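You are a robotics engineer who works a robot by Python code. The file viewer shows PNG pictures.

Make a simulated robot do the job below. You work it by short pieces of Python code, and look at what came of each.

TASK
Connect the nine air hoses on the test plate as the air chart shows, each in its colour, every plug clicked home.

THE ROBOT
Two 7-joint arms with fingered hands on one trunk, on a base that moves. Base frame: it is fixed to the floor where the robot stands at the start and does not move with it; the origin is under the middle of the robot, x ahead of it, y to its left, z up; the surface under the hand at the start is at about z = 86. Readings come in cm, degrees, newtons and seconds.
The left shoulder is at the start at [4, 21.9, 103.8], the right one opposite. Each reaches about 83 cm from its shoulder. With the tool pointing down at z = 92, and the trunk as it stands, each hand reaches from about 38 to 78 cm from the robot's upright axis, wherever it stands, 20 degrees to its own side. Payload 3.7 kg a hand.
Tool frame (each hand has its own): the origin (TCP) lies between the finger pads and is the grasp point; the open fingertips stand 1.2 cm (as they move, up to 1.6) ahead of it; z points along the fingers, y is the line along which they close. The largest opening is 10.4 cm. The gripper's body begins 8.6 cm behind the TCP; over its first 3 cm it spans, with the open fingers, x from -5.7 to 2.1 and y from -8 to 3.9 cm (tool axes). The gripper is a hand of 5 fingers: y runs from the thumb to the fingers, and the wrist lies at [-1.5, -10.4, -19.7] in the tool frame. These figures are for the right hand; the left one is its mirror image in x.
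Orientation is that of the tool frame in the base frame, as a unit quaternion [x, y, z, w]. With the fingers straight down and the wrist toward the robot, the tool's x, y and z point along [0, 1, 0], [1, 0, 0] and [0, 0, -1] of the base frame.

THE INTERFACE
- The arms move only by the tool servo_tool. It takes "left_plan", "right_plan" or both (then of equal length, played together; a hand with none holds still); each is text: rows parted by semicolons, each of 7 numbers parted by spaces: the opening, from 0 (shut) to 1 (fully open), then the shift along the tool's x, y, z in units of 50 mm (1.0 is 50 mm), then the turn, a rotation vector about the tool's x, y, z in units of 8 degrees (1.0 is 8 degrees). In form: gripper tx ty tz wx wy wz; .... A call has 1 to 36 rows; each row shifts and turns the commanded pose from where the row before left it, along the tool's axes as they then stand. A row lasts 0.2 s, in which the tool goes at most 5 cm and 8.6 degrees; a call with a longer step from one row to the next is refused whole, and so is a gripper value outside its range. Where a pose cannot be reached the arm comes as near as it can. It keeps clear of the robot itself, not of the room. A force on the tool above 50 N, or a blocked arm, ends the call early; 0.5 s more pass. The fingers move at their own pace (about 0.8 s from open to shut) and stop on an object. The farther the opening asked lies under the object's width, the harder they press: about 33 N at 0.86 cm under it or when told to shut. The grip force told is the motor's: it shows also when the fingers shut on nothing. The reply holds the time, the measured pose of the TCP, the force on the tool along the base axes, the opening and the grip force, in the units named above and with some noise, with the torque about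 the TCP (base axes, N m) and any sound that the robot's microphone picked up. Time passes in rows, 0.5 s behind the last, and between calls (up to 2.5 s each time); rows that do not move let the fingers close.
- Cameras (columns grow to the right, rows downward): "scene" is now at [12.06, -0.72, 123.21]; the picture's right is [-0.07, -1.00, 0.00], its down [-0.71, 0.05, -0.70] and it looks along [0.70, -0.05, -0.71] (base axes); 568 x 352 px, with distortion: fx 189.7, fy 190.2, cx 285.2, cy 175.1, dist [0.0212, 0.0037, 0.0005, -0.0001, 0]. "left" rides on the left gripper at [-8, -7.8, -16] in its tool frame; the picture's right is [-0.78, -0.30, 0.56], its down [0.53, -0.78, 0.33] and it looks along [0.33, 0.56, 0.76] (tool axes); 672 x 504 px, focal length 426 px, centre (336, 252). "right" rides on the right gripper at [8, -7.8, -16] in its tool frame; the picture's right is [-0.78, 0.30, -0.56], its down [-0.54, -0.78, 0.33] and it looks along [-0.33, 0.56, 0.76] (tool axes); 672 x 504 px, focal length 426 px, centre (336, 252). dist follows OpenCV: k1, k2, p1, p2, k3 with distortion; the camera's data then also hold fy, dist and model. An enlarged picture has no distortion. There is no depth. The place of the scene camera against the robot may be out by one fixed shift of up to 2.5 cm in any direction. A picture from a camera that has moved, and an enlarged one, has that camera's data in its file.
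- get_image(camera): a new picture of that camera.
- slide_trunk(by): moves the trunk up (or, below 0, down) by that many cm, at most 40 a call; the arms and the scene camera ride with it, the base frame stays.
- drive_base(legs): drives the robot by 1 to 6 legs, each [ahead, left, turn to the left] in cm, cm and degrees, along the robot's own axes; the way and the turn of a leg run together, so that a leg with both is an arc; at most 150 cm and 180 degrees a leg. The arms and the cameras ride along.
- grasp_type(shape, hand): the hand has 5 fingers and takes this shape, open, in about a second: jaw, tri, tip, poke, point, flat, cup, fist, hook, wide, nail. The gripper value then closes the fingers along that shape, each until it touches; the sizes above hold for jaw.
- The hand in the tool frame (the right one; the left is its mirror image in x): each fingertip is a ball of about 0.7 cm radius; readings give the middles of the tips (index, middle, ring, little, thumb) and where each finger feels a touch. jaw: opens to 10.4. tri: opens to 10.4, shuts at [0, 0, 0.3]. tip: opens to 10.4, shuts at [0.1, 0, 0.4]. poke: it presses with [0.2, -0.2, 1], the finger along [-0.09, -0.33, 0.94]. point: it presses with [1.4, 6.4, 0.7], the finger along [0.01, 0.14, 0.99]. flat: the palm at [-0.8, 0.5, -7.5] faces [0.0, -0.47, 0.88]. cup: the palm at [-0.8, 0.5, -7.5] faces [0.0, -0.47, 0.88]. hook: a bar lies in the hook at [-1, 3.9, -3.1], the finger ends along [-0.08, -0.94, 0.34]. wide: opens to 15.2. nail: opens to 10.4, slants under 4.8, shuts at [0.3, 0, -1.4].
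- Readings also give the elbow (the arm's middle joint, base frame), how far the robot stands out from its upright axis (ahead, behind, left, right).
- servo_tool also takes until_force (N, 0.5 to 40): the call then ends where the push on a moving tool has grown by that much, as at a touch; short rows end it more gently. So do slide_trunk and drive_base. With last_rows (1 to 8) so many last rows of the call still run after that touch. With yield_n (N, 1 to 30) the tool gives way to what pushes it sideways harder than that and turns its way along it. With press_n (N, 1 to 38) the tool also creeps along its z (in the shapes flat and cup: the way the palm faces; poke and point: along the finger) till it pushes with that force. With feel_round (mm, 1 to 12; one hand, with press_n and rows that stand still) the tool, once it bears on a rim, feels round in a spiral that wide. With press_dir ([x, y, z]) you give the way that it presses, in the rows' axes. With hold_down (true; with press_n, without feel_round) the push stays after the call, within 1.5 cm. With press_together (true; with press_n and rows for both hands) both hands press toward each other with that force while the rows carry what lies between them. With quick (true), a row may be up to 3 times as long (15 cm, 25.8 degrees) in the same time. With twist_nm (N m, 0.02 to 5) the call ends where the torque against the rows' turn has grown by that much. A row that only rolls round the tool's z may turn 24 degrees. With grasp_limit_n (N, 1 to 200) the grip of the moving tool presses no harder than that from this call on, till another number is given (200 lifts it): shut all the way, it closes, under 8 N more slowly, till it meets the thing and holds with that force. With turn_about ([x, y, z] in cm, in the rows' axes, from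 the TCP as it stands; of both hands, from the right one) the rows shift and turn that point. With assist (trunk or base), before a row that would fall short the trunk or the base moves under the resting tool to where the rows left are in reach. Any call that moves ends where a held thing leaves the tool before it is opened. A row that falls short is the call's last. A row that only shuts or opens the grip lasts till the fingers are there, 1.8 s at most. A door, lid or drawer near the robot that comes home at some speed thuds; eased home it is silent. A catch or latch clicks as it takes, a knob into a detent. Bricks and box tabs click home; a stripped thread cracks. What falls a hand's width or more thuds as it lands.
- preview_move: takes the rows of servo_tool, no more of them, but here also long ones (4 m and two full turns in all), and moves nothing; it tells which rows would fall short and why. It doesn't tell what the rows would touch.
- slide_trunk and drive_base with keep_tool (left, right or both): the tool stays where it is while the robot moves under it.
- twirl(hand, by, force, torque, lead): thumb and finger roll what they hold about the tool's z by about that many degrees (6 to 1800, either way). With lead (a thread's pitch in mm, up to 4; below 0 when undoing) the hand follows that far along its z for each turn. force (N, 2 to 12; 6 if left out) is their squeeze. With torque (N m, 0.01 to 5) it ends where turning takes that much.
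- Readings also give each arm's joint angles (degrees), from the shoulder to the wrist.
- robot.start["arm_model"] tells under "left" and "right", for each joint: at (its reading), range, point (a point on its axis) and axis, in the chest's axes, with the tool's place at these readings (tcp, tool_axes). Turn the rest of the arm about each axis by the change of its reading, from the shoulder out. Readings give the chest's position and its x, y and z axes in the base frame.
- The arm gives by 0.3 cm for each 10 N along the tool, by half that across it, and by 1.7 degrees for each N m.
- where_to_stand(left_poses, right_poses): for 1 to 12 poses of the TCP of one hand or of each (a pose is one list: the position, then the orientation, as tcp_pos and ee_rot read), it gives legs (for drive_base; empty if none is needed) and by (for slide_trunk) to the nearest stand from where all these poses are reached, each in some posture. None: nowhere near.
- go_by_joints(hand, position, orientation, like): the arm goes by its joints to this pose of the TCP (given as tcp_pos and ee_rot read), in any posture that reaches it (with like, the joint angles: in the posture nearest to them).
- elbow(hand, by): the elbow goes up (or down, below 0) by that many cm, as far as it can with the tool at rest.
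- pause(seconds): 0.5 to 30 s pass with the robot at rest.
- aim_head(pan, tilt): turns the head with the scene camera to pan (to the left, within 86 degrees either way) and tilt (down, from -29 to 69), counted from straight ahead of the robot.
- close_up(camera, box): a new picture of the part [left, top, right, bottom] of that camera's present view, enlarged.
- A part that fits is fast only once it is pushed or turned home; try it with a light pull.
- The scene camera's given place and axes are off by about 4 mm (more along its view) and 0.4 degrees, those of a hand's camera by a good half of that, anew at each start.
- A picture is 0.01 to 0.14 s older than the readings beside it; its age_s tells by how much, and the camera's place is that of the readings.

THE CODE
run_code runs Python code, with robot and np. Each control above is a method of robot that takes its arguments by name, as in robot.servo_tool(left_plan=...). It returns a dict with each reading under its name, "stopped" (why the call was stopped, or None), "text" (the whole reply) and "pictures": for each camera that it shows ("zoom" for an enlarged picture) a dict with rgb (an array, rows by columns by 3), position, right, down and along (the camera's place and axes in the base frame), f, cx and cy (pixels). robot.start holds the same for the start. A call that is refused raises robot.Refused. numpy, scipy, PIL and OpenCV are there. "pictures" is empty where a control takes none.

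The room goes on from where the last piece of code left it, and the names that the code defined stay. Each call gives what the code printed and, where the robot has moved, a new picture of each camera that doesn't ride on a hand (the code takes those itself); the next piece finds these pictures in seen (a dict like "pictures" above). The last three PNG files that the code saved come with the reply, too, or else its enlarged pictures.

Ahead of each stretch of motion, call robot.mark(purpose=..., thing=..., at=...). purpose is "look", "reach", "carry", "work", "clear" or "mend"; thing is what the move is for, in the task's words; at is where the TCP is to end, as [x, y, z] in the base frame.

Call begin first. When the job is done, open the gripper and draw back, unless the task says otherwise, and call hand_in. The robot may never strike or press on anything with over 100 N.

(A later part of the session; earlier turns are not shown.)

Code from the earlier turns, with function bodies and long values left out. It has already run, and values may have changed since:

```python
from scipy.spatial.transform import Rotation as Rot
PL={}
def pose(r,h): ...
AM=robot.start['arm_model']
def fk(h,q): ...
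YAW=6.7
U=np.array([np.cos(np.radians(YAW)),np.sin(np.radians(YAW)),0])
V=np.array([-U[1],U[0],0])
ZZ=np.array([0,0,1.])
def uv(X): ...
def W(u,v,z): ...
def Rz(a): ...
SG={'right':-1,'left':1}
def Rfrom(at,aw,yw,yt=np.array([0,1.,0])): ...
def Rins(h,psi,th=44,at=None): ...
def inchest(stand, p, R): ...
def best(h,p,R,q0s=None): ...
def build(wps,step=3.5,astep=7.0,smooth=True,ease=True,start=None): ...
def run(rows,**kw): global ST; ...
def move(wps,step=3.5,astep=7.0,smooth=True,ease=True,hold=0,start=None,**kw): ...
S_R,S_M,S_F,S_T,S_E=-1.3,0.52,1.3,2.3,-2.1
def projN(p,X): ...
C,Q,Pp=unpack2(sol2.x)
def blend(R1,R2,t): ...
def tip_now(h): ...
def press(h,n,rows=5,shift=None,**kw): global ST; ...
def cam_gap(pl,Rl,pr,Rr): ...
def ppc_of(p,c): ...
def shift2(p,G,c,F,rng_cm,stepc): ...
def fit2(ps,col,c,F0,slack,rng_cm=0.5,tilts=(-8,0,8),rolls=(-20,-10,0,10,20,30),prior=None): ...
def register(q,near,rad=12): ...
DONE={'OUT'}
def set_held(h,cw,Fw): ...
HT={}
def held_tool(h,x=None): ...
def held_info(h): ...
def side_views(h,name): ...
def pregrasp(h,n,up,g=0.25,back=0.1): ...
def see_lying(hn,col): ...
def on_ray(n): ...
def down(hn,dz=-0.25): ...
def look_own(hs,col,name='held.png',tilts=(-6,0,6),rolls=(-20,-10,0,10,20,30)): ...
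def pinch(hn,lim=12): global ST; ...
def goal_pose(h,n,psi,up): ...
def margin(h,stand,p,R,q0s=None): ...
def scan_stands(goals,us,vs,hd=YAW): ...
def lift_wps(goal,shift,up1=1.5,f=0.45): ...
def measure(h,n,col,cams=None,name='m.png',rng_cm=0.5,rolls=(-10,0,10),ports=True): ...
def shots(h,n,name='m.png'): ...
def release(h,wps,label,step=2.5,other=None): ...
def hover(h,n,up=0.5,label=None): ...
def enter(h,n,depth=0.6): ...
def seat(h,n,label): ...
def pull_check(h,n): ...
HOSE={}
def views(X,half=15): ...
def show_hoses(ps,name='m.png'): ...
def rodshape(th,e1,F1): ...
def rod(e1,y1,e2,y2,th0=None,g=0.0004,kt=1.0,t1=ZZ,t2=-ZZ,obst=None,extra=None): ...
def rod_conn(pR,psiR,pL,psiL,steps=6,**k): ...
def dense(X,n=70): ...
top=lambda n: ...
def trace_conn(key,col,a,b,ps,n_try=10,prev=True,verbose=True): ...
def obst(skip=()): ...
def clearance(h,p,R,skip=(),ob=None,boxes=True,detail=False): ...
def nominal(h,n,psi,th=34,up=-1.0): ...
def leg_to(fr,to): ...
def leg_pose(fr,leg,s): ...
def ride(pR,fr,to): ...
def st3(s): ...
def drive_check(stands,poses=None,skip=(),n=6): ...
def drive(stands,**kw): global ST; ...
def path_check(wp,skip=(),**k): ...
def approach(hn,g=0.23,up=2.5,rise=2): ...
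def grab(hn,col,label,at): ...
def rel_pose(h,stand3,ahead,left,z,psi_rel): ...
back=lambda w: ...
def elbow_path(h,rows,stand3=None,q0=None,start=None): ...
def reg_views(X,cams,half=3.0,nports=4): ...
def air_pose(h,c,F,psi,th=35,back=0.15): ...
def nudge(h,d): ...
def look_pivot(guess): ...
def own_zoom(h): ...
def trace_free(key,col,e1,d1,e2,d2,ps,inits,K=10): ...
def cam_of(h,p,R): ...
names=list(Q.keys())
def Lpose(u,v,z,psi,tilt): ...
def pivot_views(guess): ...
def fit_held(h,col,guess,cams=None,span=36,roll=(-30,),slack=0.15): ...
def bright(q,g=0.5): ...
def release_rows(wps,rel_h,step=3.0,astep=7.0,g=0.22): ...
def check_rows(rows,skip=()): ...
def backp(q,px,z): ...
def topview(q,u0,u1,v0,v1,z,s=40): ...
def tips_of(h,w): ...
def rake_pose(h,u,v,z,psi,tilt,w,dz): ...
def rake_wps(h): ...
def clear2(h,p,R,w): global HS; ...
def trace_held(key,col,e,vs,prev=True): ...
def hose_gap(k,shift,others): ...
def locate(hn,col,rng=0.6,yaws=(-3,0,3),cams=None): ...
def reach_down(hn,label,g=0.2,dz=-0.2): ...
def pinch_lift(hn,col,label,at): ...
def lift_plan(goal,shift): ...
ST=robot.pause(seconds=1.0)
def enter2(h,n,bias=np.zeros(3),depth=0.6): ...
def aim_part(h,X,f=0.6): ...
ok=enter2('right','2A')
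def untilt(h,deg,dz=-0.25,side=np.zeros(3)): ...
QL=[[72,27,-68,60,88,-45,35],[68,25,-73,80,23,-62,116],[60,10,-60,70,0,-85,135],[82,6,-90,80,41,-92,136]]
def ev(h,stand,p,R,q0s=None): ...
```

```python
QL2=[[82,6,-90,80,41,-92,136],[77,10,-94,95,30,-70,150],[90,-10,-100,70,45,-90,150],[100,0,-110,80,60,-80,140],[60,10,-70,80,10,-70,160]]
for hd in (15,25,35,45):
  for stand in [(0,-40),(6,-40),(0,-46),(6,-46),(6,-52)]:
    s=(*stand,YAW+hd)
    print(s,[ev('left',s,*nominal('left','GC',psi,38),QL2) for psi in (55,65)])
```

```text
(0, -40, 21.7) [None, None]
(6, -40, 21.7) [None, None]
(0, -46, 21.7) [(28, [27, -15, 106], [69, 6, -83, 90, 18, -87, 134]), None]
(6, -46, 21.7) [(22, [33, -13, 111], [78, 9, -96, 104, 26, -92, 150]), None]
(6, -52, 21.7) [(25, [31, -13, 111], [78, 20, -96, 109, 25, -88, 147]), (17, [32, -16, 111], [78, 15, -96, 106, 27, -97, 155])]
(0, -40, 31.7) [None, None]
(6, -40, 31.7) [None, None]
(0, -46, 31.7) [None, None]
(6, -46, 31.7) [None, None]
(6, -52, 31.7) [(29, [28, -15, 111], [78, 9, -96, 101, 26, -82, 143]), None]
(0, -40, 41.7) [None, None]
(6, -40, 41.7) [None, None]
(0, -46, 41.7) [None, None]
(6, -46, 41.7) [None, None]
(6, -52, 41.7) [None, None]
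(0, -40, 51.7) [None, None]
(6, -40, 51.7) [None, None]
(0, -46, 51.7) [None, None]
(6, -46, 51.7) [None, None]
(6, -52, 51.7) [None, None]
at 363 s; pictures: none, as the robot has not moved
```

```python
def ev(h,stand,p,R,q0s=None,q2min=-14):
    s=[t for t in best(h,*inchest((*stand,117.6),p,R),q0s or QL) if t[1][1]>q2min]
    if not s: return None
    m,q=s[0];e=uv(Rz(stand[2])@(fk(h,q)[2][3]+[0.4,0,0])+W(stand[0],stand[1],117.6))
    return round(m),e.round().astype(int).tolist(),q.round().astype(int).tolist()
for hd in (0,15,25):
  for stand in [(0,-32),(6,-32),(0,-38),(6,-38),(9,-38)]:
    s=(*stand,YAW+hd)
    print(s,[ev('left',s,*nominal('left','GC',psi,38),QL2) for psi in (55,65)])
```

```text
(0, -32, 6.7) [(19, [35, -12, 111], [78, 0, -94, 83, 29, -94, 153]), (14, [35, -15, 111], [78, -6, -94, 76, 30, -101, 158])]
(6, -32, 6.7) [(11, [41, -12, 111], [77, 0, -96, 95, 29, -104, 160]), (5, [41, -15, 111], [77, -5, -95, 89, 32, -110, 166])]
(0, -38, 6.7) [(19, [35, -12, 111], [79, 10, -95, 94, 28, -94, 153]), (13, [35, -15, 111], [78, 5, -94, 88, 30, -102, 159])]
(6, -38, 6.7) [(11, [41, -12, 111], [77, 11, -96, 106, 28, -104, 160]), (4, [41, -15, 111], [78, 6, -96, 100, 31, -111, 167])]
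(9, -38, 6.7) [(7, [44, -12, 111], [78, 11, -98, 111, 29, -108, 164]), (0, [44, -15, 111], [78, 6, -97, 105, 33, -115, 171])]
(0, -32, 21.7) [None, None]
(6, -32, 21.7) [None, None]
(0, -38, 21.7) [(15, [30, -14, 111], [78, -8, -95, 79, 28, -85, 146]), (10, [30, -17, 111], [78, -13, -95, 72, 29, -92, 152])]
(6, -38, 21.7) [(18, [35, -12, 111], [78, -5, -97, 93, 27, -95, 153]), (13, [35, -15, 111], [77, -10, -96, 88, 29, -102, 158])]
(9, -38, 21.7) [(15, [38, -12, 110], [77, -4, -97, 100, 27, -100, 156]), (8, [38, -15, 111], [77, -9, -97, 94, 30, -107, 162])]
(0, -32, 31.7) [None, None]
(6, -32, 31.7) [None, None]
(0, -38, 31.7) [None, None]
(6, -38, 31.7) [None, None]
(9, -38, 31.7) [(10, [32, -13, 105], [64, -13, -88, 92, 14, -98, 138]), None]
at 363 s; pictures: none, as the robot has not moved
```

```python
vs=views(W(65,-4,101),19)
trace_conn('2A','y','2A','C1O',vs,n_try=3);trace_conn('2B','b','2B','C1C',vs,n_try=1);trace_conn('1B','y','1B','C2O',vs,n_try=3);trace_conn('1A','b','1A','C2C',vs,n_try=3)
show_hoses(vs,'c.png')
hn={'left':'y1L','right':'y1R'}
PL['y1R']=(PL['y1R'][0]+0.3*V,Rz(8)@PL['y1R'][1])
locate(hn,'y',rng=1.0,yaws=(-10,-5,0,5,10),cams=('scene',))
```

```text
2A 10.1 [[76.7, -16.1, 95.0], [76.1, -15.0, 98.8], [74.6, -12.2, 101.5], [72.9, -8.6, 103.3], [70.7, -5.1, 104.1], [67.8, -1.9, 103.7], [65.0, 1.3, 103.0], [62.3, 4.6, 102.0], [59.9, 7.8, 100.6], [57.9, 10.7, 98.1]]
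2B 2.8 [[71.9, -16.1, 95.0], [71.7, -15.2, 99.0], [70.8, -13.4, 102.7], [69.4, -10.8, 105.6], [67.4, -7.6, 107.6], [64.9, -4.2, 108.2], [62.4, -0.9, 107.5], [60.1, 1.9, 105.4], [58.4, 4.2, 102.3], [57.4, 5.8, 98.5]]
1B 6.5 [[72.0, -10.9, 95.0], [72.0, -11.0, 99.1], [70.8, -11.8, 103.1], [68.0, -12.6, 105.9], [64.5, -12.6, 108.3], [61.0, -11.6, 110.1], [57.7, -9.4, 109.1], [56.1, -6.9, 106.2], [56.1, -4.6, 102.6], [56.8, -3.6, 98.5]]
1A 8.2 [[76.8, -10.9, 95.0], [78.3, -10.4, 98.7], [79.9, -9.0, 102.4], [78.6, -7.8, 105.8], [75.0, -7.7, 107.9], [70.9, -8.6, 108.5], [66.9, -9.8, 107.6], [63.4, -11.0, 105.2], [60.4, -11.1, 102.1], [58.0, -9.9, 98.4]]
left y1L 1 was [47.48  2.38 86.68] now [47.5   1.83 86.69] [0.12 0.99 0.  ] 0.70
right y1R 1 was [ 47.42 -43.09  86.68] now [ 47.44 -43.48  86.69] [ 0.2  -0.98  0.  ] 0.31
at 363 s; pictures: c.png, m.png
```

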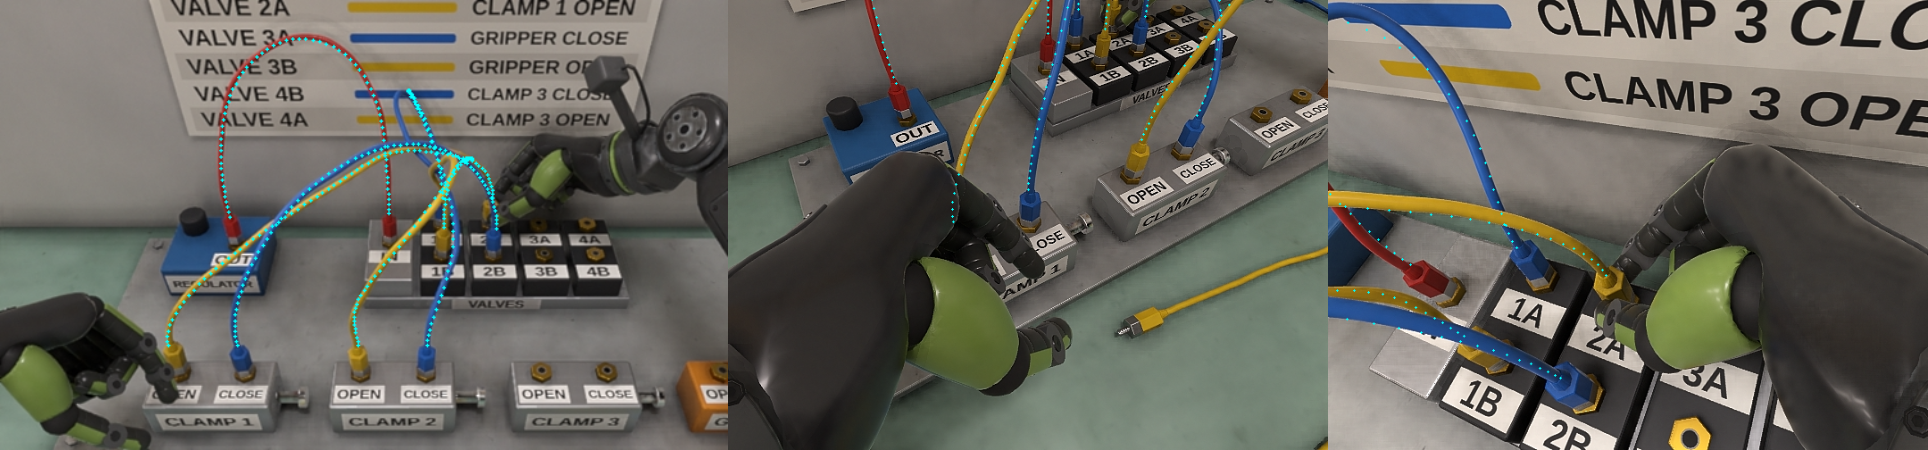

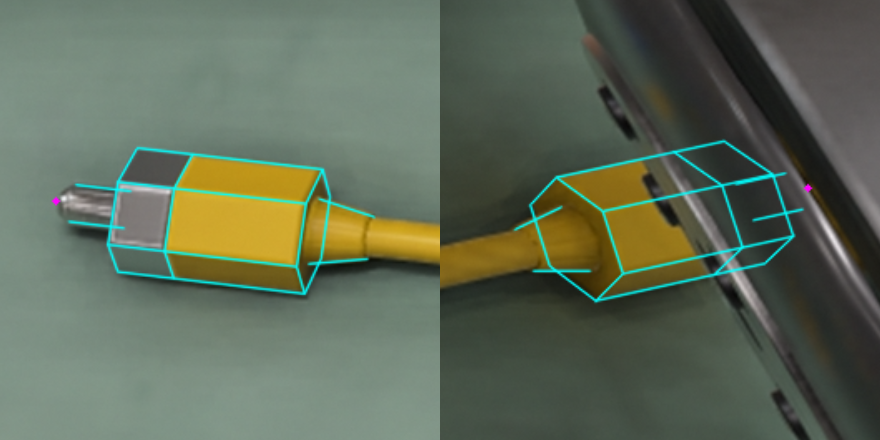

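```python
wps={'right':[(W(75,-23,98),Rins('right',5,38),0.22),(W(68.5,-31,99),Rins('right',8,-5),0.22)],
     'left':[(W(49.5,11,98),Rins('left',-10,25),0.22),(W(52,16,99),Rins('left',-7,-5),0.22)]}
rows,wp=release_rows(wps,['right']);check_rows(rows,skip=('2A',))
stand=(-9.8,-20.7,YAW)
if drive_check([stand],poses={h:wp[h][-1][:2] for h in wp})>1.5:
    robot.mark(purpose='clear',thing='yellow plug in VALVE 2A',at=wp['right'][-1][0].round(1).tolist())
    run(rows)
    robot.mark(purpose='reach',thing='yellow hose for VALVE 3B - GRIPPER OPEN',at=PL['y1R'][0].round(1).tolist())
    drive([stand])
    locate(hn,'y',rng=0.8,yaws=(-4,0,4))
```

```text
13 rows every row is in reach
right clear [0.5, 0.5, 0.7, 1.2, 2.3, 3.3, 4.4, 5.1, 5.3, 5.5, 6.1, 6.4, 6.5]
left clear [5.3, 5.3, 5.3, 5.6, 5.5, 5.4, 5.2, 5.1, 5.0, 5.1, 5.3, 5.5, 5.6]
elbow -49.4
hand gap 29.7
drive clearance {'right': [8.0, 6.8, 6.5, 6.2, 6.8, 7.8], 'left': [5.8, 8.5, 11.3, 14.2, 17.3, 20.3]}
t 366.5 stopped: None | base [11.19, -7.44, 6.7] chest z 117.77
  right uvz [ 68.82 -31.13  98.84] F [0.8, -0.1, 0.1] T [0.02, -0.03, 0.02] w 2.2 gf 0.0 q [61, 38, -45, 95, 44, -87, 28]
  left uvz [51.92 15.83 99.03] F [-0.1, -0.1, -0.6] T [0.01, -0.04, -0.02] w 2.44 gf 0.1 q [71, 68, -66, 134, 56, -82, 55]
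  >> left joints allow a turn about the tool's z of: [220.0, -110.0]
  >> right joints allow a turn about the tool's z of: [140.0, -110.0]
  >> stops so far: 1
t 368.9 stopped: None | base [-7.49, -21.54, 6.4] chest z 117.8
  left uvz [31.78  3.86 98.93] F [0.7, 0.3, -0.3] T [-0.02, 0.02, 0.01] w 2.44 gf 0.0 q [71, 68, -66, 134, 56, -82, 55]
  right uvz [ 48.44 -43.08  98.83] F [-0.3, 0.1, 0.0] T [0.0, 0.02, -0.02] w 2.2 gf 0.0 q [61, 38, -45, 95, 44, -87, 28]
  >> stops so far: 1
  base uv [ -9.95 -20.52   0.  ]
left y1L 2 was [47.5   1.83 86.69] now [47.37  1.8  86.69] [0.13 0.99 0.  ] 0.56
right y1R 2 was [ 47.44 -43.48  86.69] now [ 47.48 -43.4   86.69] [ 0.19 -0.98  0.  ] 0.61
at 369 s; pictures: scene, m.png
```

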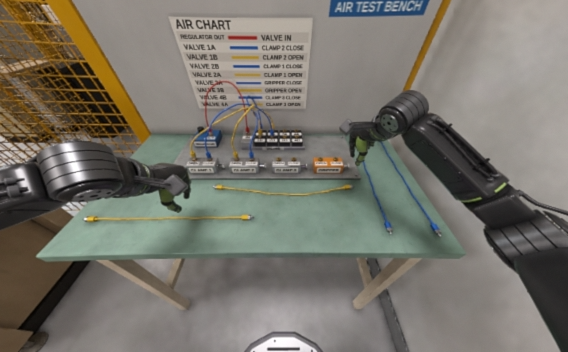

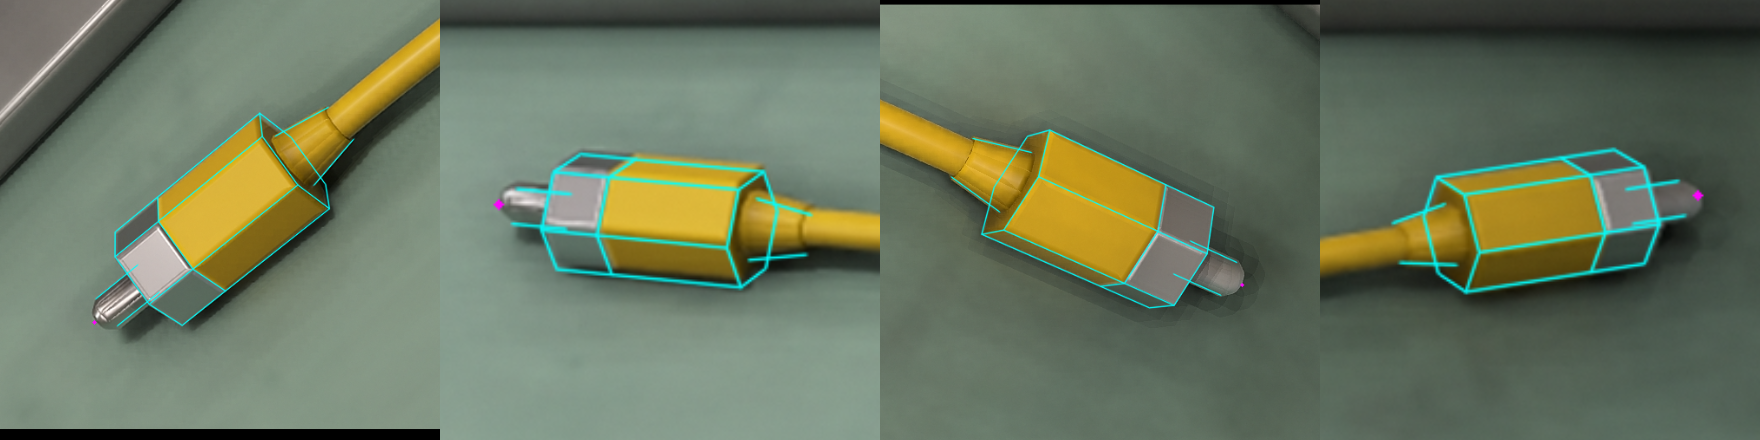

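```python
G={h:pregrasp(h,n,-0.2,g=0.19) for h,n in hn.items()}
cl=[clear2(h,*G[h][:2],2.0) for h in hn];print(cl,cam_gap(*G['left'][:2],*G['right'][:2]))
if all(float(c[0].split()[0])>-0.05 for c in cl): reach_down(hn,'both plugs of the yellow hose',g=0.19)
```

```text
[('0.7 block s5', np.float64(2.1)), ('0.7 block s5', np.float64(2.25))] 6.150832540284428
t 372.5 stopped: None | base [-7.49, -21.54, 6.4] chest z 117.9
  left uvz [47.25  1.41 86.97] F [0.1, -1.0, 3.9] T [0.05, 0.1, 0.0] w 1.79 gf 0.0 q [70, 25, -97, 89, 10, -98, 47]
  right uvz [ 47.44 -43.05  86.84] F [-1.0, 0.8, 5.0] T [-0.08, 0.04, 0.02] w 1.94 gf 0.0 q [56, 27, -79, 92, -4, -95, 33]
  >> left_touch: [-, -, -, -, [-0.13, -2.02, 1.18]]
  >> right_touch: [[0.37, 1.9, 1.18], -, -, -, [-0.03, -2.12, 1.19]]
  >> left joints allow a turn about the tool's z of: [130.0, -90.0]
  >> right joints allow a turn about the tool's z of: [100.0, -130.0]
  >> stops so far: 1
left err [-0.09 -0.01  0.27] [[48.95, 1.55, 86.86], [45.53, 2.01, 86.8]]
right err [ 0.02 -0.02  0.14] [[49.15, -42.98, 86.77], [45.76, -43.76, 86.73]]
at 372 s; pictures: scene, m.png
```

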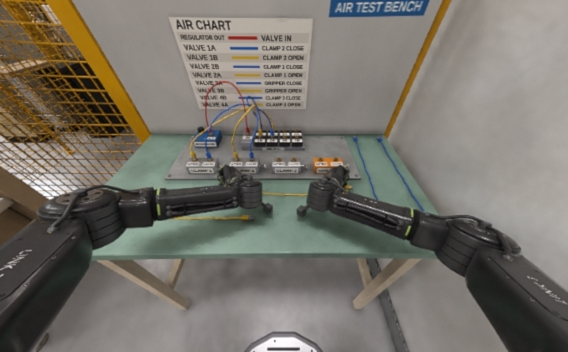

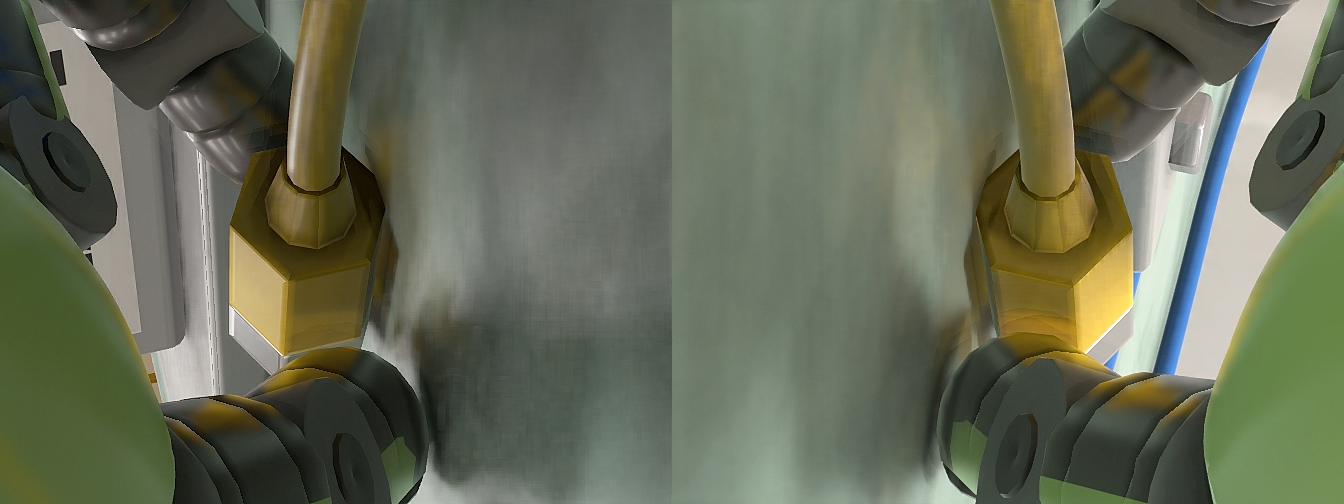

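```python
def settle_index(h,n,deg=2.2,dz=-0.07):
    p,R=pose(ST,h);d=PL[n][1];ax=np.cross(ZZ,R[:,1]);ax=d*np.sign(ax@d)
    R2=Rot.from_rotvec(ax*np.radians(deg)).as_matrix()@R;assert R2[2,1]<R[2,1]
    move({h:[(p+dz*ZZ,R2,None)]},ease=False)
settle_index('left','y1L')
pinch_lift(hn,'y','yellow hose to VALVE 3B and GRIPPER OPEN',nominal('right','3B',8,38,1.5)[0])
```

```text
t 373.2 stopped: None | base [-7.49, -21.54, 6.4] chest z 117.9
  left uvz [47.44  1.46 86.95] F [-0.3, 1.3, 4.8] T [0.07, 0.07, -0.04] w 1.85 gf 0.1 q [70, 25, -96, 88, 12, -97, 45]
  >> left_touch: [[-0.27, 1.8, 1.31], -, -, -, [-0.15, -2.12, 1.11]]
  >> right_touch: [-, -, -, -, [0.14, -2.09, 1.2]]
  >> left joints allow a turn about the tool's z of: [120.0, -90.0]
  >> stops so far: 1
   err left [0.2  0.06 0.05] deg 0.3
t 374.5 stopped: None | base [-7.48, -21.54, 6.4] chest z 117.9
  left uvz [47.53  1.48 86.96] F [2.2, 1.1, 4.5] T [0.03, -0.07, -0.01] w 0.96 gf 12.0 q [70, 25, -96, 88, 12, -97, 46]
  right uvz [ 47.58 -43.02  86.94] F [0.5, 0.1, 3.9] T [0.0, -0.07, 0.0] w 0.91 gf 11.9 q [56, 28, -79, 92, -4, -94, 34]
  >> left_touch: [[-0.11, 0.92, 0.65], -, -, -, [-0.08, -0.84, 0.41]]
  >> right_touch: [[0.1, 1.03, 0.54], -, -, -, [-0.11, -0.84, 0.37]]
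  >> left joints allow a turn about the tool's z of: [120.0, -90.0]
  >> right joints allow a turn about the tool's z of: [100.0, -130.0]
  >> stops so far: 1
left [[-0.06, 1.14, 0.36], [0.1, -1.31, 0.21]]
right [[0.12, 1.21, 0.37], [-0.13, -1.26, 0.37]]
t 376.4 stopped: None | base [-7.49, -21.54, 6.4] chest z 117.92
  left uvz [47.39  1.15 88.9 ] F [0.5, 0.4, 0.5] T [-0.01, 0.01, -0.03] w 0.88 gf 5.2 q [71, 25, -95, 90, 13, -99, 44]
  right uvz [ 47.49 -42.74  88.8 ] F [0.5, -0.3, -0.6] T [0.03, -0.02, -0.01] w 0.86 gf 5.5 q [58, 28, -77, 94, -2, -97, 32]
  >> left_touch: [[0.01, 0.62, 0.4], -, -, -, [-0.16, -0.89, 0.44]]
  >> right_touch: [[0.07, 0.7, 0.41], -, -, -, [0.09, -0.84, 0.4]]
  >> left joints allow a turn about the tool's z of: [120.0, -40.0]
  >> right joints allow a turn about the tool's z of: [110.0, -130.0]
  >> stops so far: 1
   err left [-0.1  -0.03 -0.26] 
   err right [-0.03 -0.01 -0.34] 
left theta 37 side -1 | n-off plug 0.43 tips [0.27 0.16] | along 0.13 y 0.07 roll -8 [4.4]
right theta 37 side 1 | n-off plug 0.16 tips [0.32 0.11] | along 0.15 y -0.02 roll 9 [4.6]
at 376 s; pictures: scene, held.png
```

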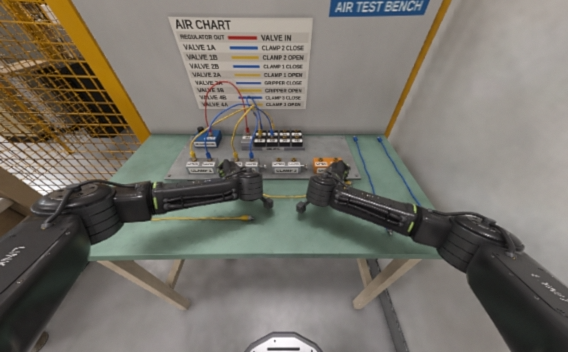

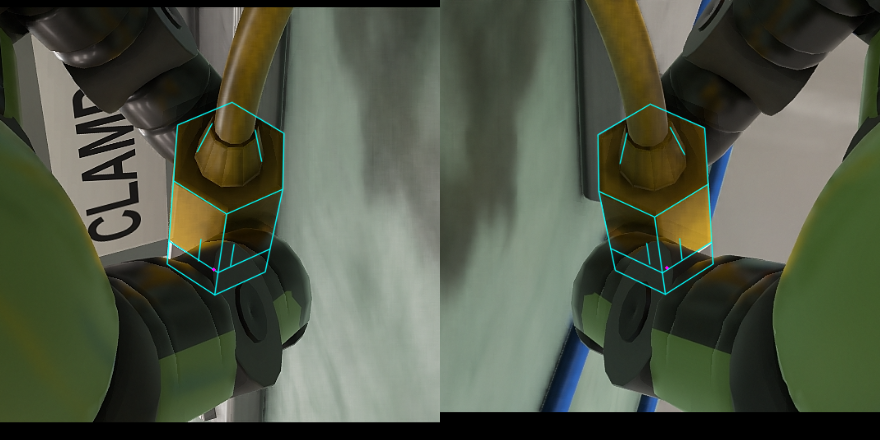

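```python
def pre_drive(goal,stand):
    fr=tuple(ST['robot x, y, heading']);to=(*W(stand[0],stand[1],0)[:2],stand[2]);return {h:ride(g,to,fr) for h,g in goal.items()}
def free_pose(h,u,v,ztip,psi):
    c,F=HT[h];R=Rfrom(F[:,0],-ZZ,Rz(psi)@U);return W(u,v,ztip)-R@(c+S_T*F[:,0]),R
stand=(8,-32,YAW+15)
goal={'right':free_pose('right',71.5,-22.7,95.0,8),'left':free_pose('left',50,-15,96,15)}
print([ev(h,stand,*goal[h],[[56,17,-31,56,69,-61,22]] if h=='right' else None) for h in goal])
pd=pre_drive(goal,stand)
wp=lift_plan(pd,np.zeros(3))
for h in wp:
    p=pose(ST,h)[0];m=p+(pd[h][0]-p)*0.2;m[2]=wp[h][1][0][2];wp[h][1]=(m,wp[h][1][1],0)
print('mid chord',np.linalg.norm(wp['left'][1][0]-wp['right'][1][0]))
rows=build(wp,step=2.5,astep=6);check_rows(rows)
drive_check([stand],poses={h:wp[h][-1][:2] for h in wp})
```

```text
[(47, [45, -57, 101], [53, 24, -38, 84, 47, -65, 55]), (16, [18, 18, 107], [57, 51, -61, 128, 46, -61, 87])]
right [[47.4, -42.4, 90.8], [49.6, -38.0, 96.4], [53.8, -28.5, 97.7]]
left [[47.3, 0.8, 90.9], [43.3, -4.1, 97.2], [35.0, -14.8, 98.7]]
mid chord 38.05540814937256
17 rows every row is in reach
right clear [2.4, 2.8, 3.1, 3.5, 4.0, 4.7, 5.2, 5.4, 5.3, 5.1, 5.1, 5.0, 5.1, 5.3, 5.4, 5.5, 5.5]
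left clear [2.2, 2.7, 3.7, 4.7, 5.8, 6.2, 6.5, 7.1, 8.2, 9.3, 10.6, 11.8, 13.0, 14.3, 15.5, 16.5, 16.9]
elbow -58.1
hand gap 5.5
drive clearance {'right': [5.5, 5.4, 6.2, 5.9, 5.5, 5.0], 'left': [14.8, 12.6, 10.4, 8.2, 6.1, 4.0]}
at 376 s; pictures: scene
```

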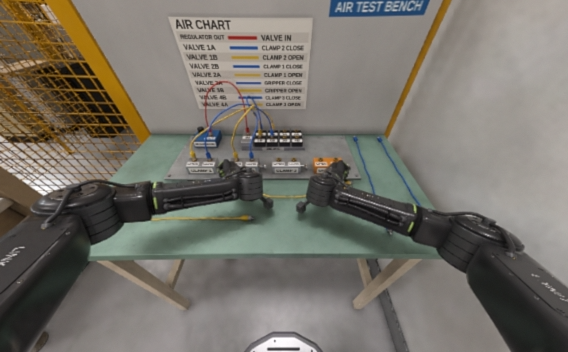

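```python
for h in wp: wp[h][1]=(wp[h][1][0],blend(pose(ST,h)[1],pd[h][1],0.52),0)
move(wp,step=2.5,astep=6)
if not ST['stopped']:
    drive([stand])
    look_own(['left','right'],'y',rolls=(-10,0,10))
    vs=views(W(62,-18,102),18);trace_held('3B','y',('right','left'),vs);show_hoses(vs)
```

```text
t 380.2 stopped: None | base [-7.49, -21.54, 6.4] chest z 117.86
  right uvz [ 53.74 -28.26  97.79] F [-1.5, -0.3, -0.9] T [0.01, -0.01, -0.04] w 0.88 gf 5.8 q [51, 21, -33, 84, 44, -68, 52]
  left uvz [ 34.84 -14.72  98.85] F [-0.3, -0.6, -0.7] T [-0.03, -0.01, -0.03] w 1.0 gf 5.3 q [51, 48, -54, 128, 46, -63, 83]
  >> left_touch: [[0.13, 0.7, 0.34], -, -, -, [0.05, -0.77, 0.34]]
  >> right_touch: [[0.1, 0.59, 0.45], -, -, -, [0.19, -0.94, 0.42]]
  >> left joints allow a turn about the tool's z of: [40.0, -100.0]
  >> right joints allow a turn about the tool's z of: [100.0, -90.0]
  >> stops so far: 1
   err right [-0.02  0.2   0.08] deg 0.4
   err left [-0.13  0.05  0.14] deg 0.3
t 382.6 stopped: None | base [11.9, -31.03, 22.0] chest z 118.04
  left uvz [ 49.88 -14.44  98.77] F [-0.4, -0.3, -0.6] T [-0.02, 0.03, -0.01] w 0.99 gf 5.5 q [51, 48, -54, 128, 46, -63, 83]
  right uvz [ 71.51 -22.54  97.72] F [0.5, -0.4, 0.7] T [-0.01, -0.02, 0.01] w 0.88 gf 5.6 q [51, 21, -33, 84, 44, -68, 52]
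  >> left_touch: [[0.13, 0.76, 0.22], -, -, -, [-0.03, -0.76, 0.33]]
  >> right_touch: [[0.03, 0.72, 0.41], -, -, -, [0.13, -0.88, 0.45]]
  >> stops so far: 1
  base uv [  8.2  -32.21   0.  ]
left theta 37 side 1 | n-off plug 0.20 tips [0.26 0.13] | along 0.20 y 0.07 roll -9 [5.6]
right theta 37 side 4 | n-off plug 0.43 tips [0.36 0.11] | along 0.19 y 0.03 roll 6 [4.5]
3B 3.2 [[71.4, -22.1, 99.4], [71.1, -22.2, 102.1], [70.6, -22.2, 105.2], [69.5, -22.0, 108.0], [68.0, -21.6, 110.5], [65.8, -21.0, 112.5], [63.3, -20.1, 113.9], [60.6, -19.1, 114.4], [57.8, -18.1, 113.9], [55.3, -17.1, 112.6], [53.2, -16.2, 110.7], [51.5, -15.4, 108.3], [50.5, -14.9, 105.5], [50.0, -14.7, 102.5]]
at 383 s; pictures: scene, held.png, m.png
```

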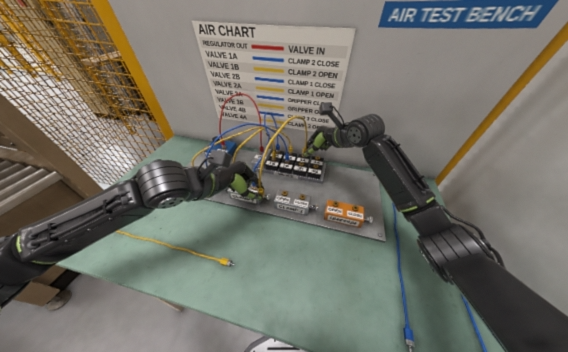

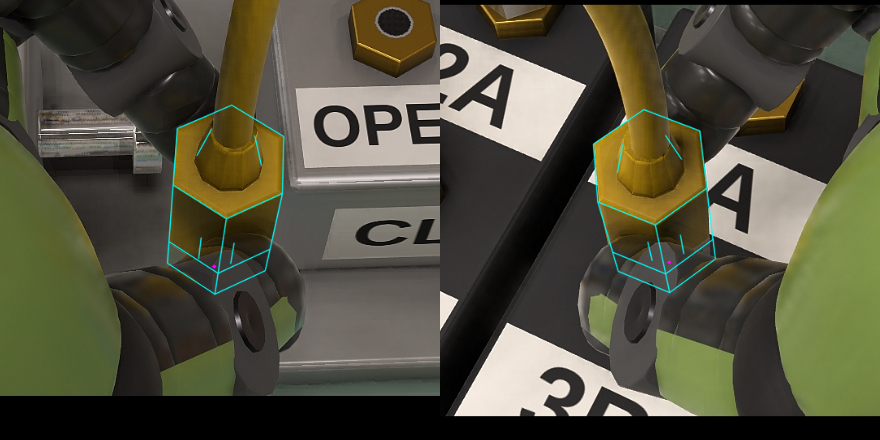

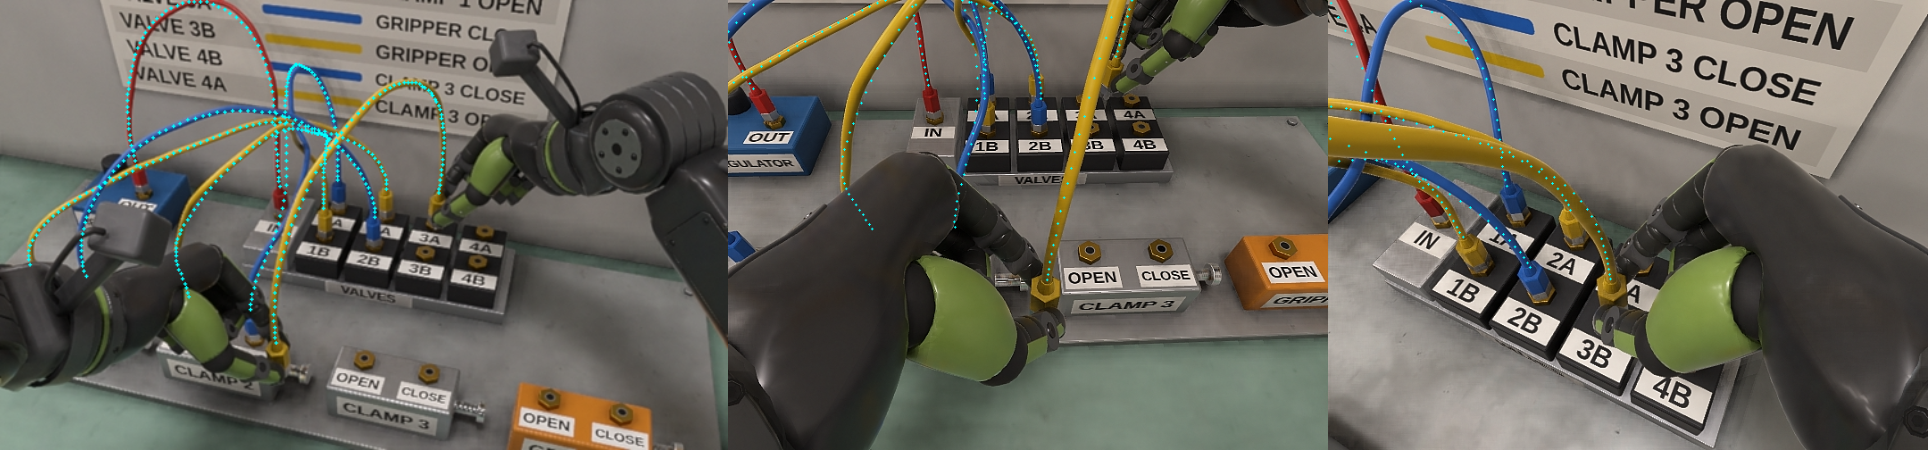

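```python
hover('right','3B',0.6,'yellow plug to VALVE 3B')
measure('right','3B','y');
```

```text
t 384.2 stopped: None | base [11.89, -31.04, 22.0] chest z 118.04
  right uvz [ 71.97 -21.62  95.07] F [-0.5, -0.3, -0.6] T [-0.03, 0.0, -0.01] w 0.91 gf 5.7 q [51, 19, -34, 79, 44, -66, 50]
  >> left_touch: [[0.03, 0.65, 0.3], -, -, -, [-0.12, -0.8, 0.43]]
  >> right_touch: [[0.01, 0.63, 0.33], -, -, -, [0.19, -0.86, 0.43]]
  >> right joints allow a turn about the tool's z of: [90.0, -80.0]
  >> stops so far: 1
   err right [-0.05  0.09  0.13] deg 0.3
right ['right:0 0.00', 'scene:4 0.08', 'left:3 0.05'] [4.8, 3.2, 3.4] theta 36 side 3 | n-off plug 0.26 tips [0.36 0.24] | along 0.33 y 0.15 roll 10 | axis [-0.01  0.01 -1.  ] tip-port [ 0.05 -0.02  0.62]
at 384 s; pictures: scene, m.png
```

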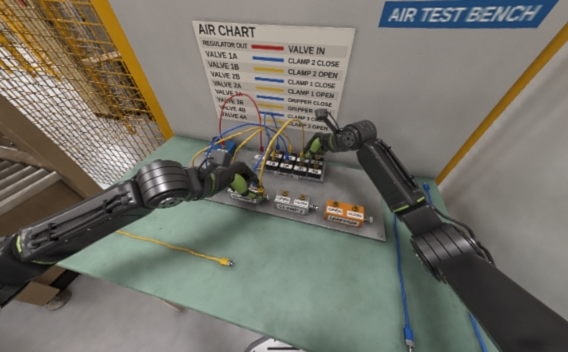

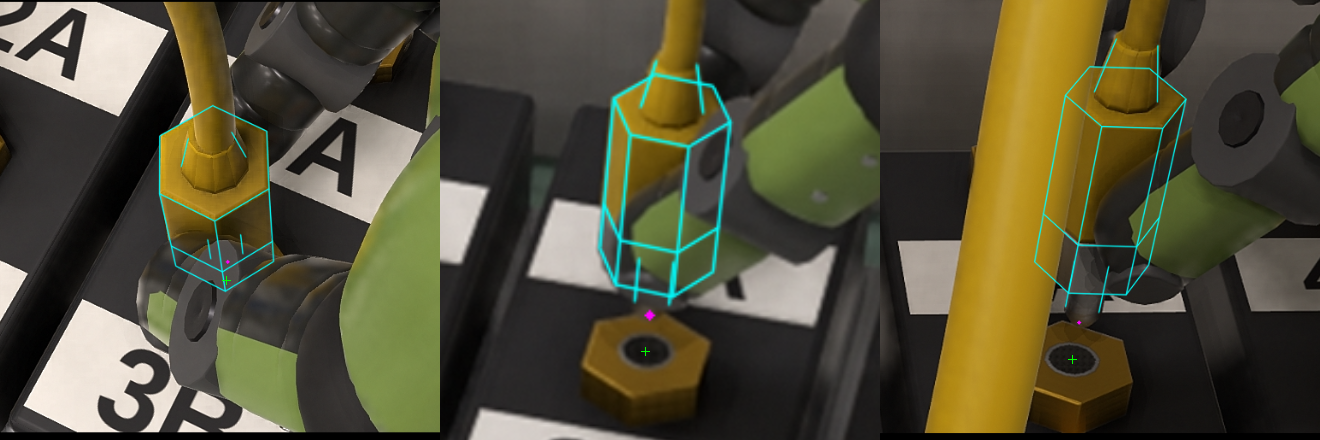

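```python
ok=seat('right','3B','yellow plug into VALVE 3B');print(ok)
shots('right','3B')
```

```text
t 384.9 stopped: None | base [11.89, -31.04, 22.0] chest z 118.04
  right uvz [ 71.94 -21.58  94.62] F [-0.4, 0.6, -0.3] T [0.03, 0.01, 0.0] w 0.91 gf 5.5 q [50, 19, -34, 79, 44, -66, 51]
  >> left_touch: [[0.02, 0.74, 0.27], -, -, -, [-0.18, -0.77, 0.44]]
  >> right_touch: [[0.07, 0.57, 0.22], -, -, -, [0.18, -0.89, 0.48]]
  >> right joints allow a turn about the tool's z of: [90.0, -80.0]
  >> stops so far: 1
   err right [ 0.07 -0.01 -0.14] deg 0.4
   tip-port [0.06 0.   0.16]
t 386.0 stopped: None | base [11.9, -31.04, 22.0] chest z 118.03
  right uvz [ 71.95 -21.55  94.11] F [1.0, -1.1, 2.2] T [0.02, -0.01, 0.0] w 0.9 gf 9.3 q [50, 19, -34, 79, 43, -65, 50]
  >> left_touch: [[0.03, 0.69, 0.25], -, -, -, [-0.11, -0.86, 0.45]]
  >> right_touch: [[-0.08, 0.73, 0.38], -, -, -, [0.11, -0.81, 0.39]]
  >> right joints allow a turn about the tool's z of: [90.0, -80.0]
  >> stops so far: 1
   err right [0.06 0.02 0.25] deg 0.2
   tip-port [ 0.07  0.01 -0.35]
t 388.3 stopped: None | base [11.89, -31.04, 22.0] chest z 117.92
  right uvz [ 72.08 -21.72  92.98] F [-0.4, -3.1, 17.8] T [0.03, 0.01, 0.02] w 0.88 gf 22.4 q [49, 19, -34, 77, 43, -63, 49]
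  >> left_touch: [[0.05, 0.69, 0.28], -, -, -, [-0.08, -0.82, 0.38]]
  >> right_touch: [[0.13, 0.71, 0.41], -, -, -, [0.17, -0.77, 0.27]]
  >> right joints allow a turn about the tool's z of: [90.0, -80.0]
  >> heard: snap
  >> stops so far: 1
   moved [ 0.13 -0.17 -1.13]
   tip-port [ 0.23 -0.12 -1.47]
t 389.7 stopped: None | base [11.9, -31.03, 22.0] chest z 117.96
  right uvz [ 72.07 -21.56  93.24] F [-0.5, -1.5, -7.8] T [-0.01, -0.02, 0.0] w 0.77 gf 22.0 q [50, 19, -34, 78, 42, -64, 50]
  >> left_touch: [[0.12, 0.75, 0.27], -, -, -, [0.08, -0.8, 0.42]]
  >> right_touch: [[0.15, 0.59, 0.31], -, -, -, [0.05, -0.77, 0.32]]
  >> right joints allow a turn about the tool's z of: [90.0, -80.0]
  >> stops so far: 1
   pull 7.8 N, rose 0.26
True
at 390 s; pictures: scene, m.png
```

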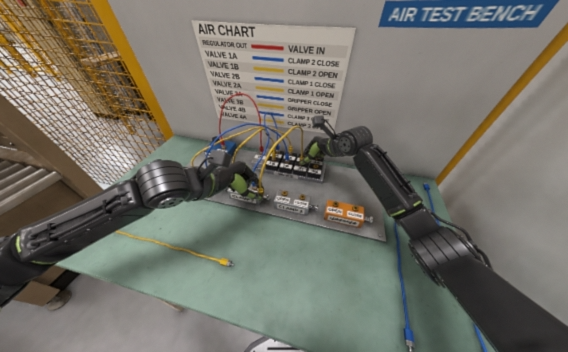

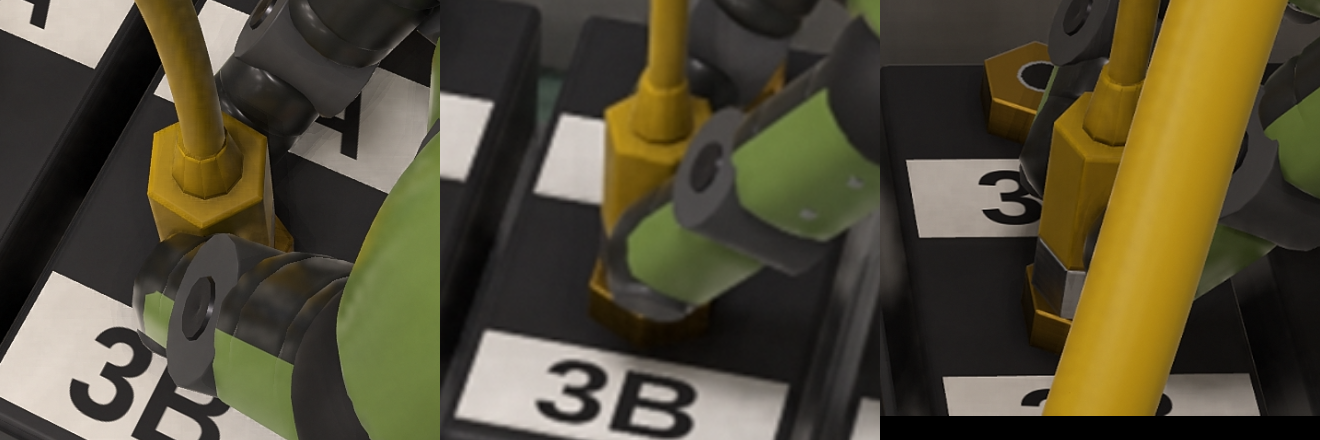

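```python
DONE.add('3B');HOSE.pop('3B')
gL=goal_pose('left','GO',15,0.7);print(clearance('left',gL[0]-2*ZZ,gL[1],skip=('GO',),detail=True))
p,R=pose(ST,'right')
for (u_,v_,z_,ps_,th_) in [(68,-42,100,50,35),(68,-42,100,65,35),(66,-44,100,65,30),(66,-42,99,75,35),(64,-45,100,75,25),(70,-40,100,70,30)]:
    pr=W(u_,v_,z_);Rr=Rins('right',ps_,th_);cm=cam_of('right',pr,Rr)
    wp={'right':[(p-R[:,2]*2.3+0.5*ZZ,R,0.22),(W(71,-31,98),Rins('right',25,36),0.22),(pr,Rr,0.22)]}
    e,qq=elbow_path('right',build(wp)['right'])
    print((u_,v_,z_,ps_,th_),'elbow',e[:,1].min().round(1),qq.round(),'gap',round(cam_gap(*gL,pr,Rr),1),projN(cm,Q['GO']).round().tolist(),uv(cm['position']).round(),clearance('right',pr,Rr,detail=True))
```

```text
0.9 block s0
(68, -42, 100, 50, 35) elbow -65.0 [ 55.  39. -23.  67.  90. -91. -11.] gap 12.7 [128.0, 347.0] [ 65. -50. 118.] 5.8 wall s63
(68, -42, 100, 65, 35) elbow -62.2 [  65.   33.  -28.   49.   91. -101.  -28.] gap 11.7 [158.0, 302.0] [ 67. -50. 118.] 3.5 wall s75
(66, -44, 100, 65, 30) elbow -64.8 [  59.   39.  -26.   64.   93. -100.  -24.] gap 11.3 [177.0, 264.0] [ 64. -52. 118.] 6.8 wall s75
(66, -42, 99, 75, 35) elbow -62.0 [  65.   31.  -30.   47.   93. -107.  -35.] gap 9.2 [206.0, 272.0] [ 67. -50. 117.] 3.1 wall s75
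(64, -45, 100, 75, 25) elbow -65.6 [  58.   40.  -27.   68.   94. -103.  -31.] gap 10.2 [224.0, 228.0] [ 62. -52. 118.] 7.8 wall s75
(70, -40, 100, 70, 30) elbow -61.4 [  72.   27.  -32.   39.   87. -101.  -37.] gap 12.0 [117.0, 305.0] [ 68. -48. 118.] 1.6 wall s75
at 390 s; pictures: none, as the robot has not moved
```

```python
pr=W(66,-43.5,100);Rr=Rins('right',52,30);pL,RL=pose(ST,'left')
gL=goal_pose('left','GO',15,0.8)
wps={'right':[(W(71,-32,98.5),Rins('right',25,35),0.22),(pr,Rr,0.22),(pr,Rr,0.22),(pr,Rr,0.22)],
     'left':[(pL-2*V,RL,0),(W(52,-25,98.5),blend(RL,gL[1],0.5),0),(gL[0]+1.5*ZZ+0.5*V,gL[1],0),(*gL,0)]}
rows,wp=release_rows(wps,['right'],step=2.5,astep=6);check_rows(rows,skip=('3B','GO'))
robot.mark(purpose='carry',thing='yellow plug to GRIPPER OPEN (right hand lets go of VALVE 3B)',at=gL[0].round(1).tolist())
```

```text
19 rows every row is in reach
right clear [0.2, 0.2, 1.3, 2.9, 3.1, 3.8, 5.1, 5.4, 5.8, 6.3, 6.8, 7.4, 8.0, 8.0, 8.0, 8.0, 8.0, 8.0, 8.0]
left clear [3.7, 3.7, 3.8, 3.9, 4.1, 4.4, 4.6, 5.0, 5.6, 6.3, 6.6, 6.5, 6.3, 5.9, 5.5, 5.2, 4.7, 3.8, 3.0]
elbow -67.3
hand gap 11.6
at 390 s; pictures: scene
```

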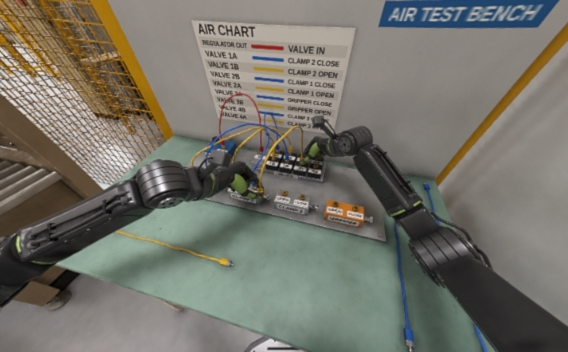

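```python
run(rows)
measure('left','GO','y');
```

```text
t 394.8 stopped: None | base [11.9, -31.04, 22.0] chest z 117.81
  right uvz [ 65.93 -43.55  99.46] F [-0.5, 0.2, 0.1] T [-0.03, 0.0, 0.0] w 2.28 gf 0.1 q [51, 42, -21, 76, 89, -91, -10]
  left uvz [ 57.   -34.48  95.24] F [0.0, -1.0, -0.4] T [-0.01, 0.02, -0.01] w 1.01 gf 5.2 q [56, 9, -68, 104, 26, -73, 94]
  >> left_touch: [[0.0, 0.69, 0.31], -, -, -, [-0.09, -0.78, 0.46]]
  >> left joints allow a turn about the tool's z of: [60.0, -120.0]
  >> right joints allow a turn about the tool's z of: [160.0, -50.0]
  >> stops so far: 1
left ['left:1 0.09', 'scene:2 0.12', 'right:2 0.27'] [2.5, 3.3, 6.8] theta 37 side 2 | n-off plug 0.37 tips [0.26 0.05] | along 0.13 y 0.06 roll -13 | axis [ 0.03  0.01 -1.  ] tip-port [ 0.04 -0.19  0.89]
at 395 s; pictures: scene, m.png
```

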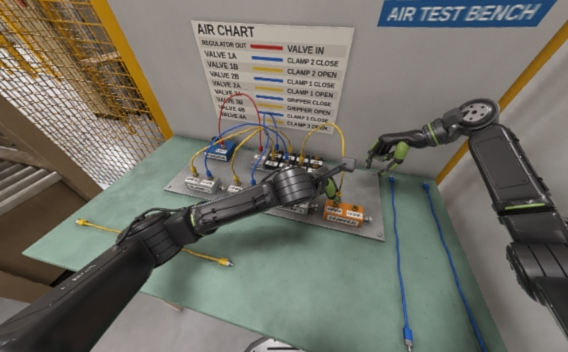

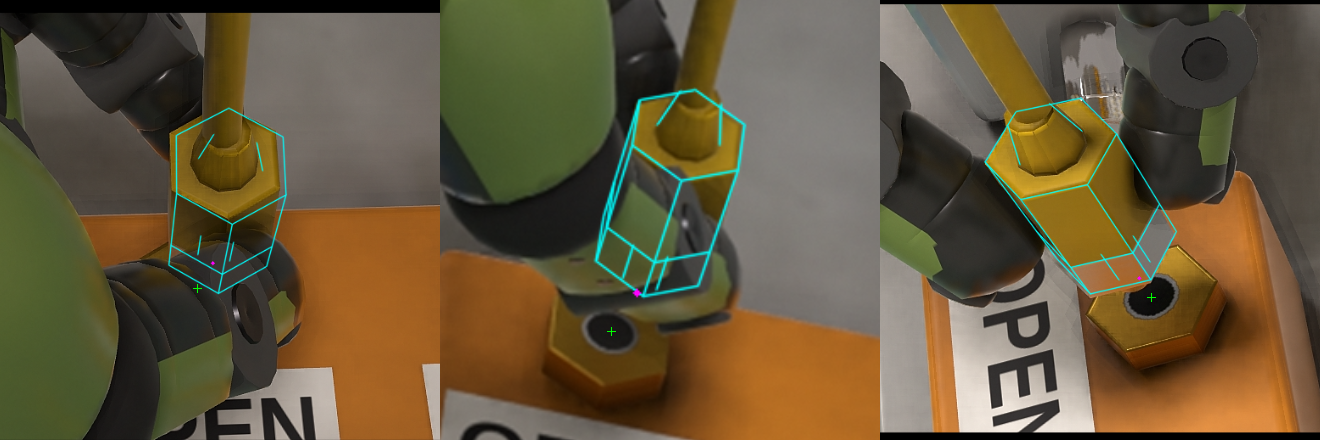

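```python
ok=seat('left','GO','yellow plug into GRIPPER OPEN');print(ok)
shots('left','GO')
```

```text
t 395.6 stopped: None | base [11.9, -31.04, 22.0] chest z 117.81
  left uvz [ 57.04 -34.24  94.63] F [0.0, 0.4, 0.1] T [0.0, -0.02, -0.04] w 1.0 gf 5.8 q [56, 9, -68, 103, 28, -72, 93]
  >> left_touch: [[0.05, 0.66, 0.25], -, -, -, [-0.08, -0.83, 0.37]]
  >> left joints allow a turn about the tool's z of: [60.0, -120.0]
  >> stops so far: 1
   err left [ 0.01  0.03 -0.02] deg 0.3
   tip-port [-0.    0.03  0.28]
t 397.0 stopped: None | base [11.89, -31.04, 22.0] chest z 117.81
  left uvz [ 57.17 -34.24  93.89] F [-0.7, 0.6, 2.8] T [-0.02, 0.03, 0.02] w 1.09 gf 9.8 q [55, 10, -68, 103, 26, -71, 93]
  >> left_touch: [[-0.02, 0.72, 0.34], -, -, -, [-0.14, -0.68, 0.23]]
  >> left joints allow a turn about the tool's z of: [60.0, -120.0]
  >> stops so far: 1
   err left [0.13 0.02 0.14] deg 0.3
   tip-port [ 0.15  0.03 -0.46]
t 398.8 stopped: None | base [11.89, -31.03, 22.0] chest z 117.94
  left uvz [ 56.86 -34.37  92.98] F [-2.7, 1.5, 19.8] T [-0.02, -0.07, -0.01] w 0.88 gf 22.2 q [54, 10, -69, 102, 25, -69, 93]
  >> left_touch: [[-0.13, 0.61, 0.3], -, -, -, [-0.19, -0.73, 0.27]]
  >> left joints allow a turn about the tool's z of: [210.0, -120.0]
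  >> heard: snap
  >> stops so far: 1
   moved [-0.31 -0.13 -0.91]
   tip-port [-0.12 -0.12 -1.37]
t 400.3 stopped: None | base [11.9, -31.04, 22.0] chest z 117.73
  left uvz [ 57.08 -34.34  93.51] F [-0.1, 0.0, -8.7] T [0.02, -0.02, 0.03] w 0.75 gf 22.5 q [54, 9, -68, 102, 26, -72, 93]
  >> left_touch: [[0.03, 0.6, 0.41], -, -, -, [0.02, -0.8, 0.29]]
  >> left joints allow a turn about the tool's z of: [60.0, -120.0]
  >> stops so far: 1
   pull 8.7 N, rose 0.53
True
at 401 s; pictures: scene, m.png
```

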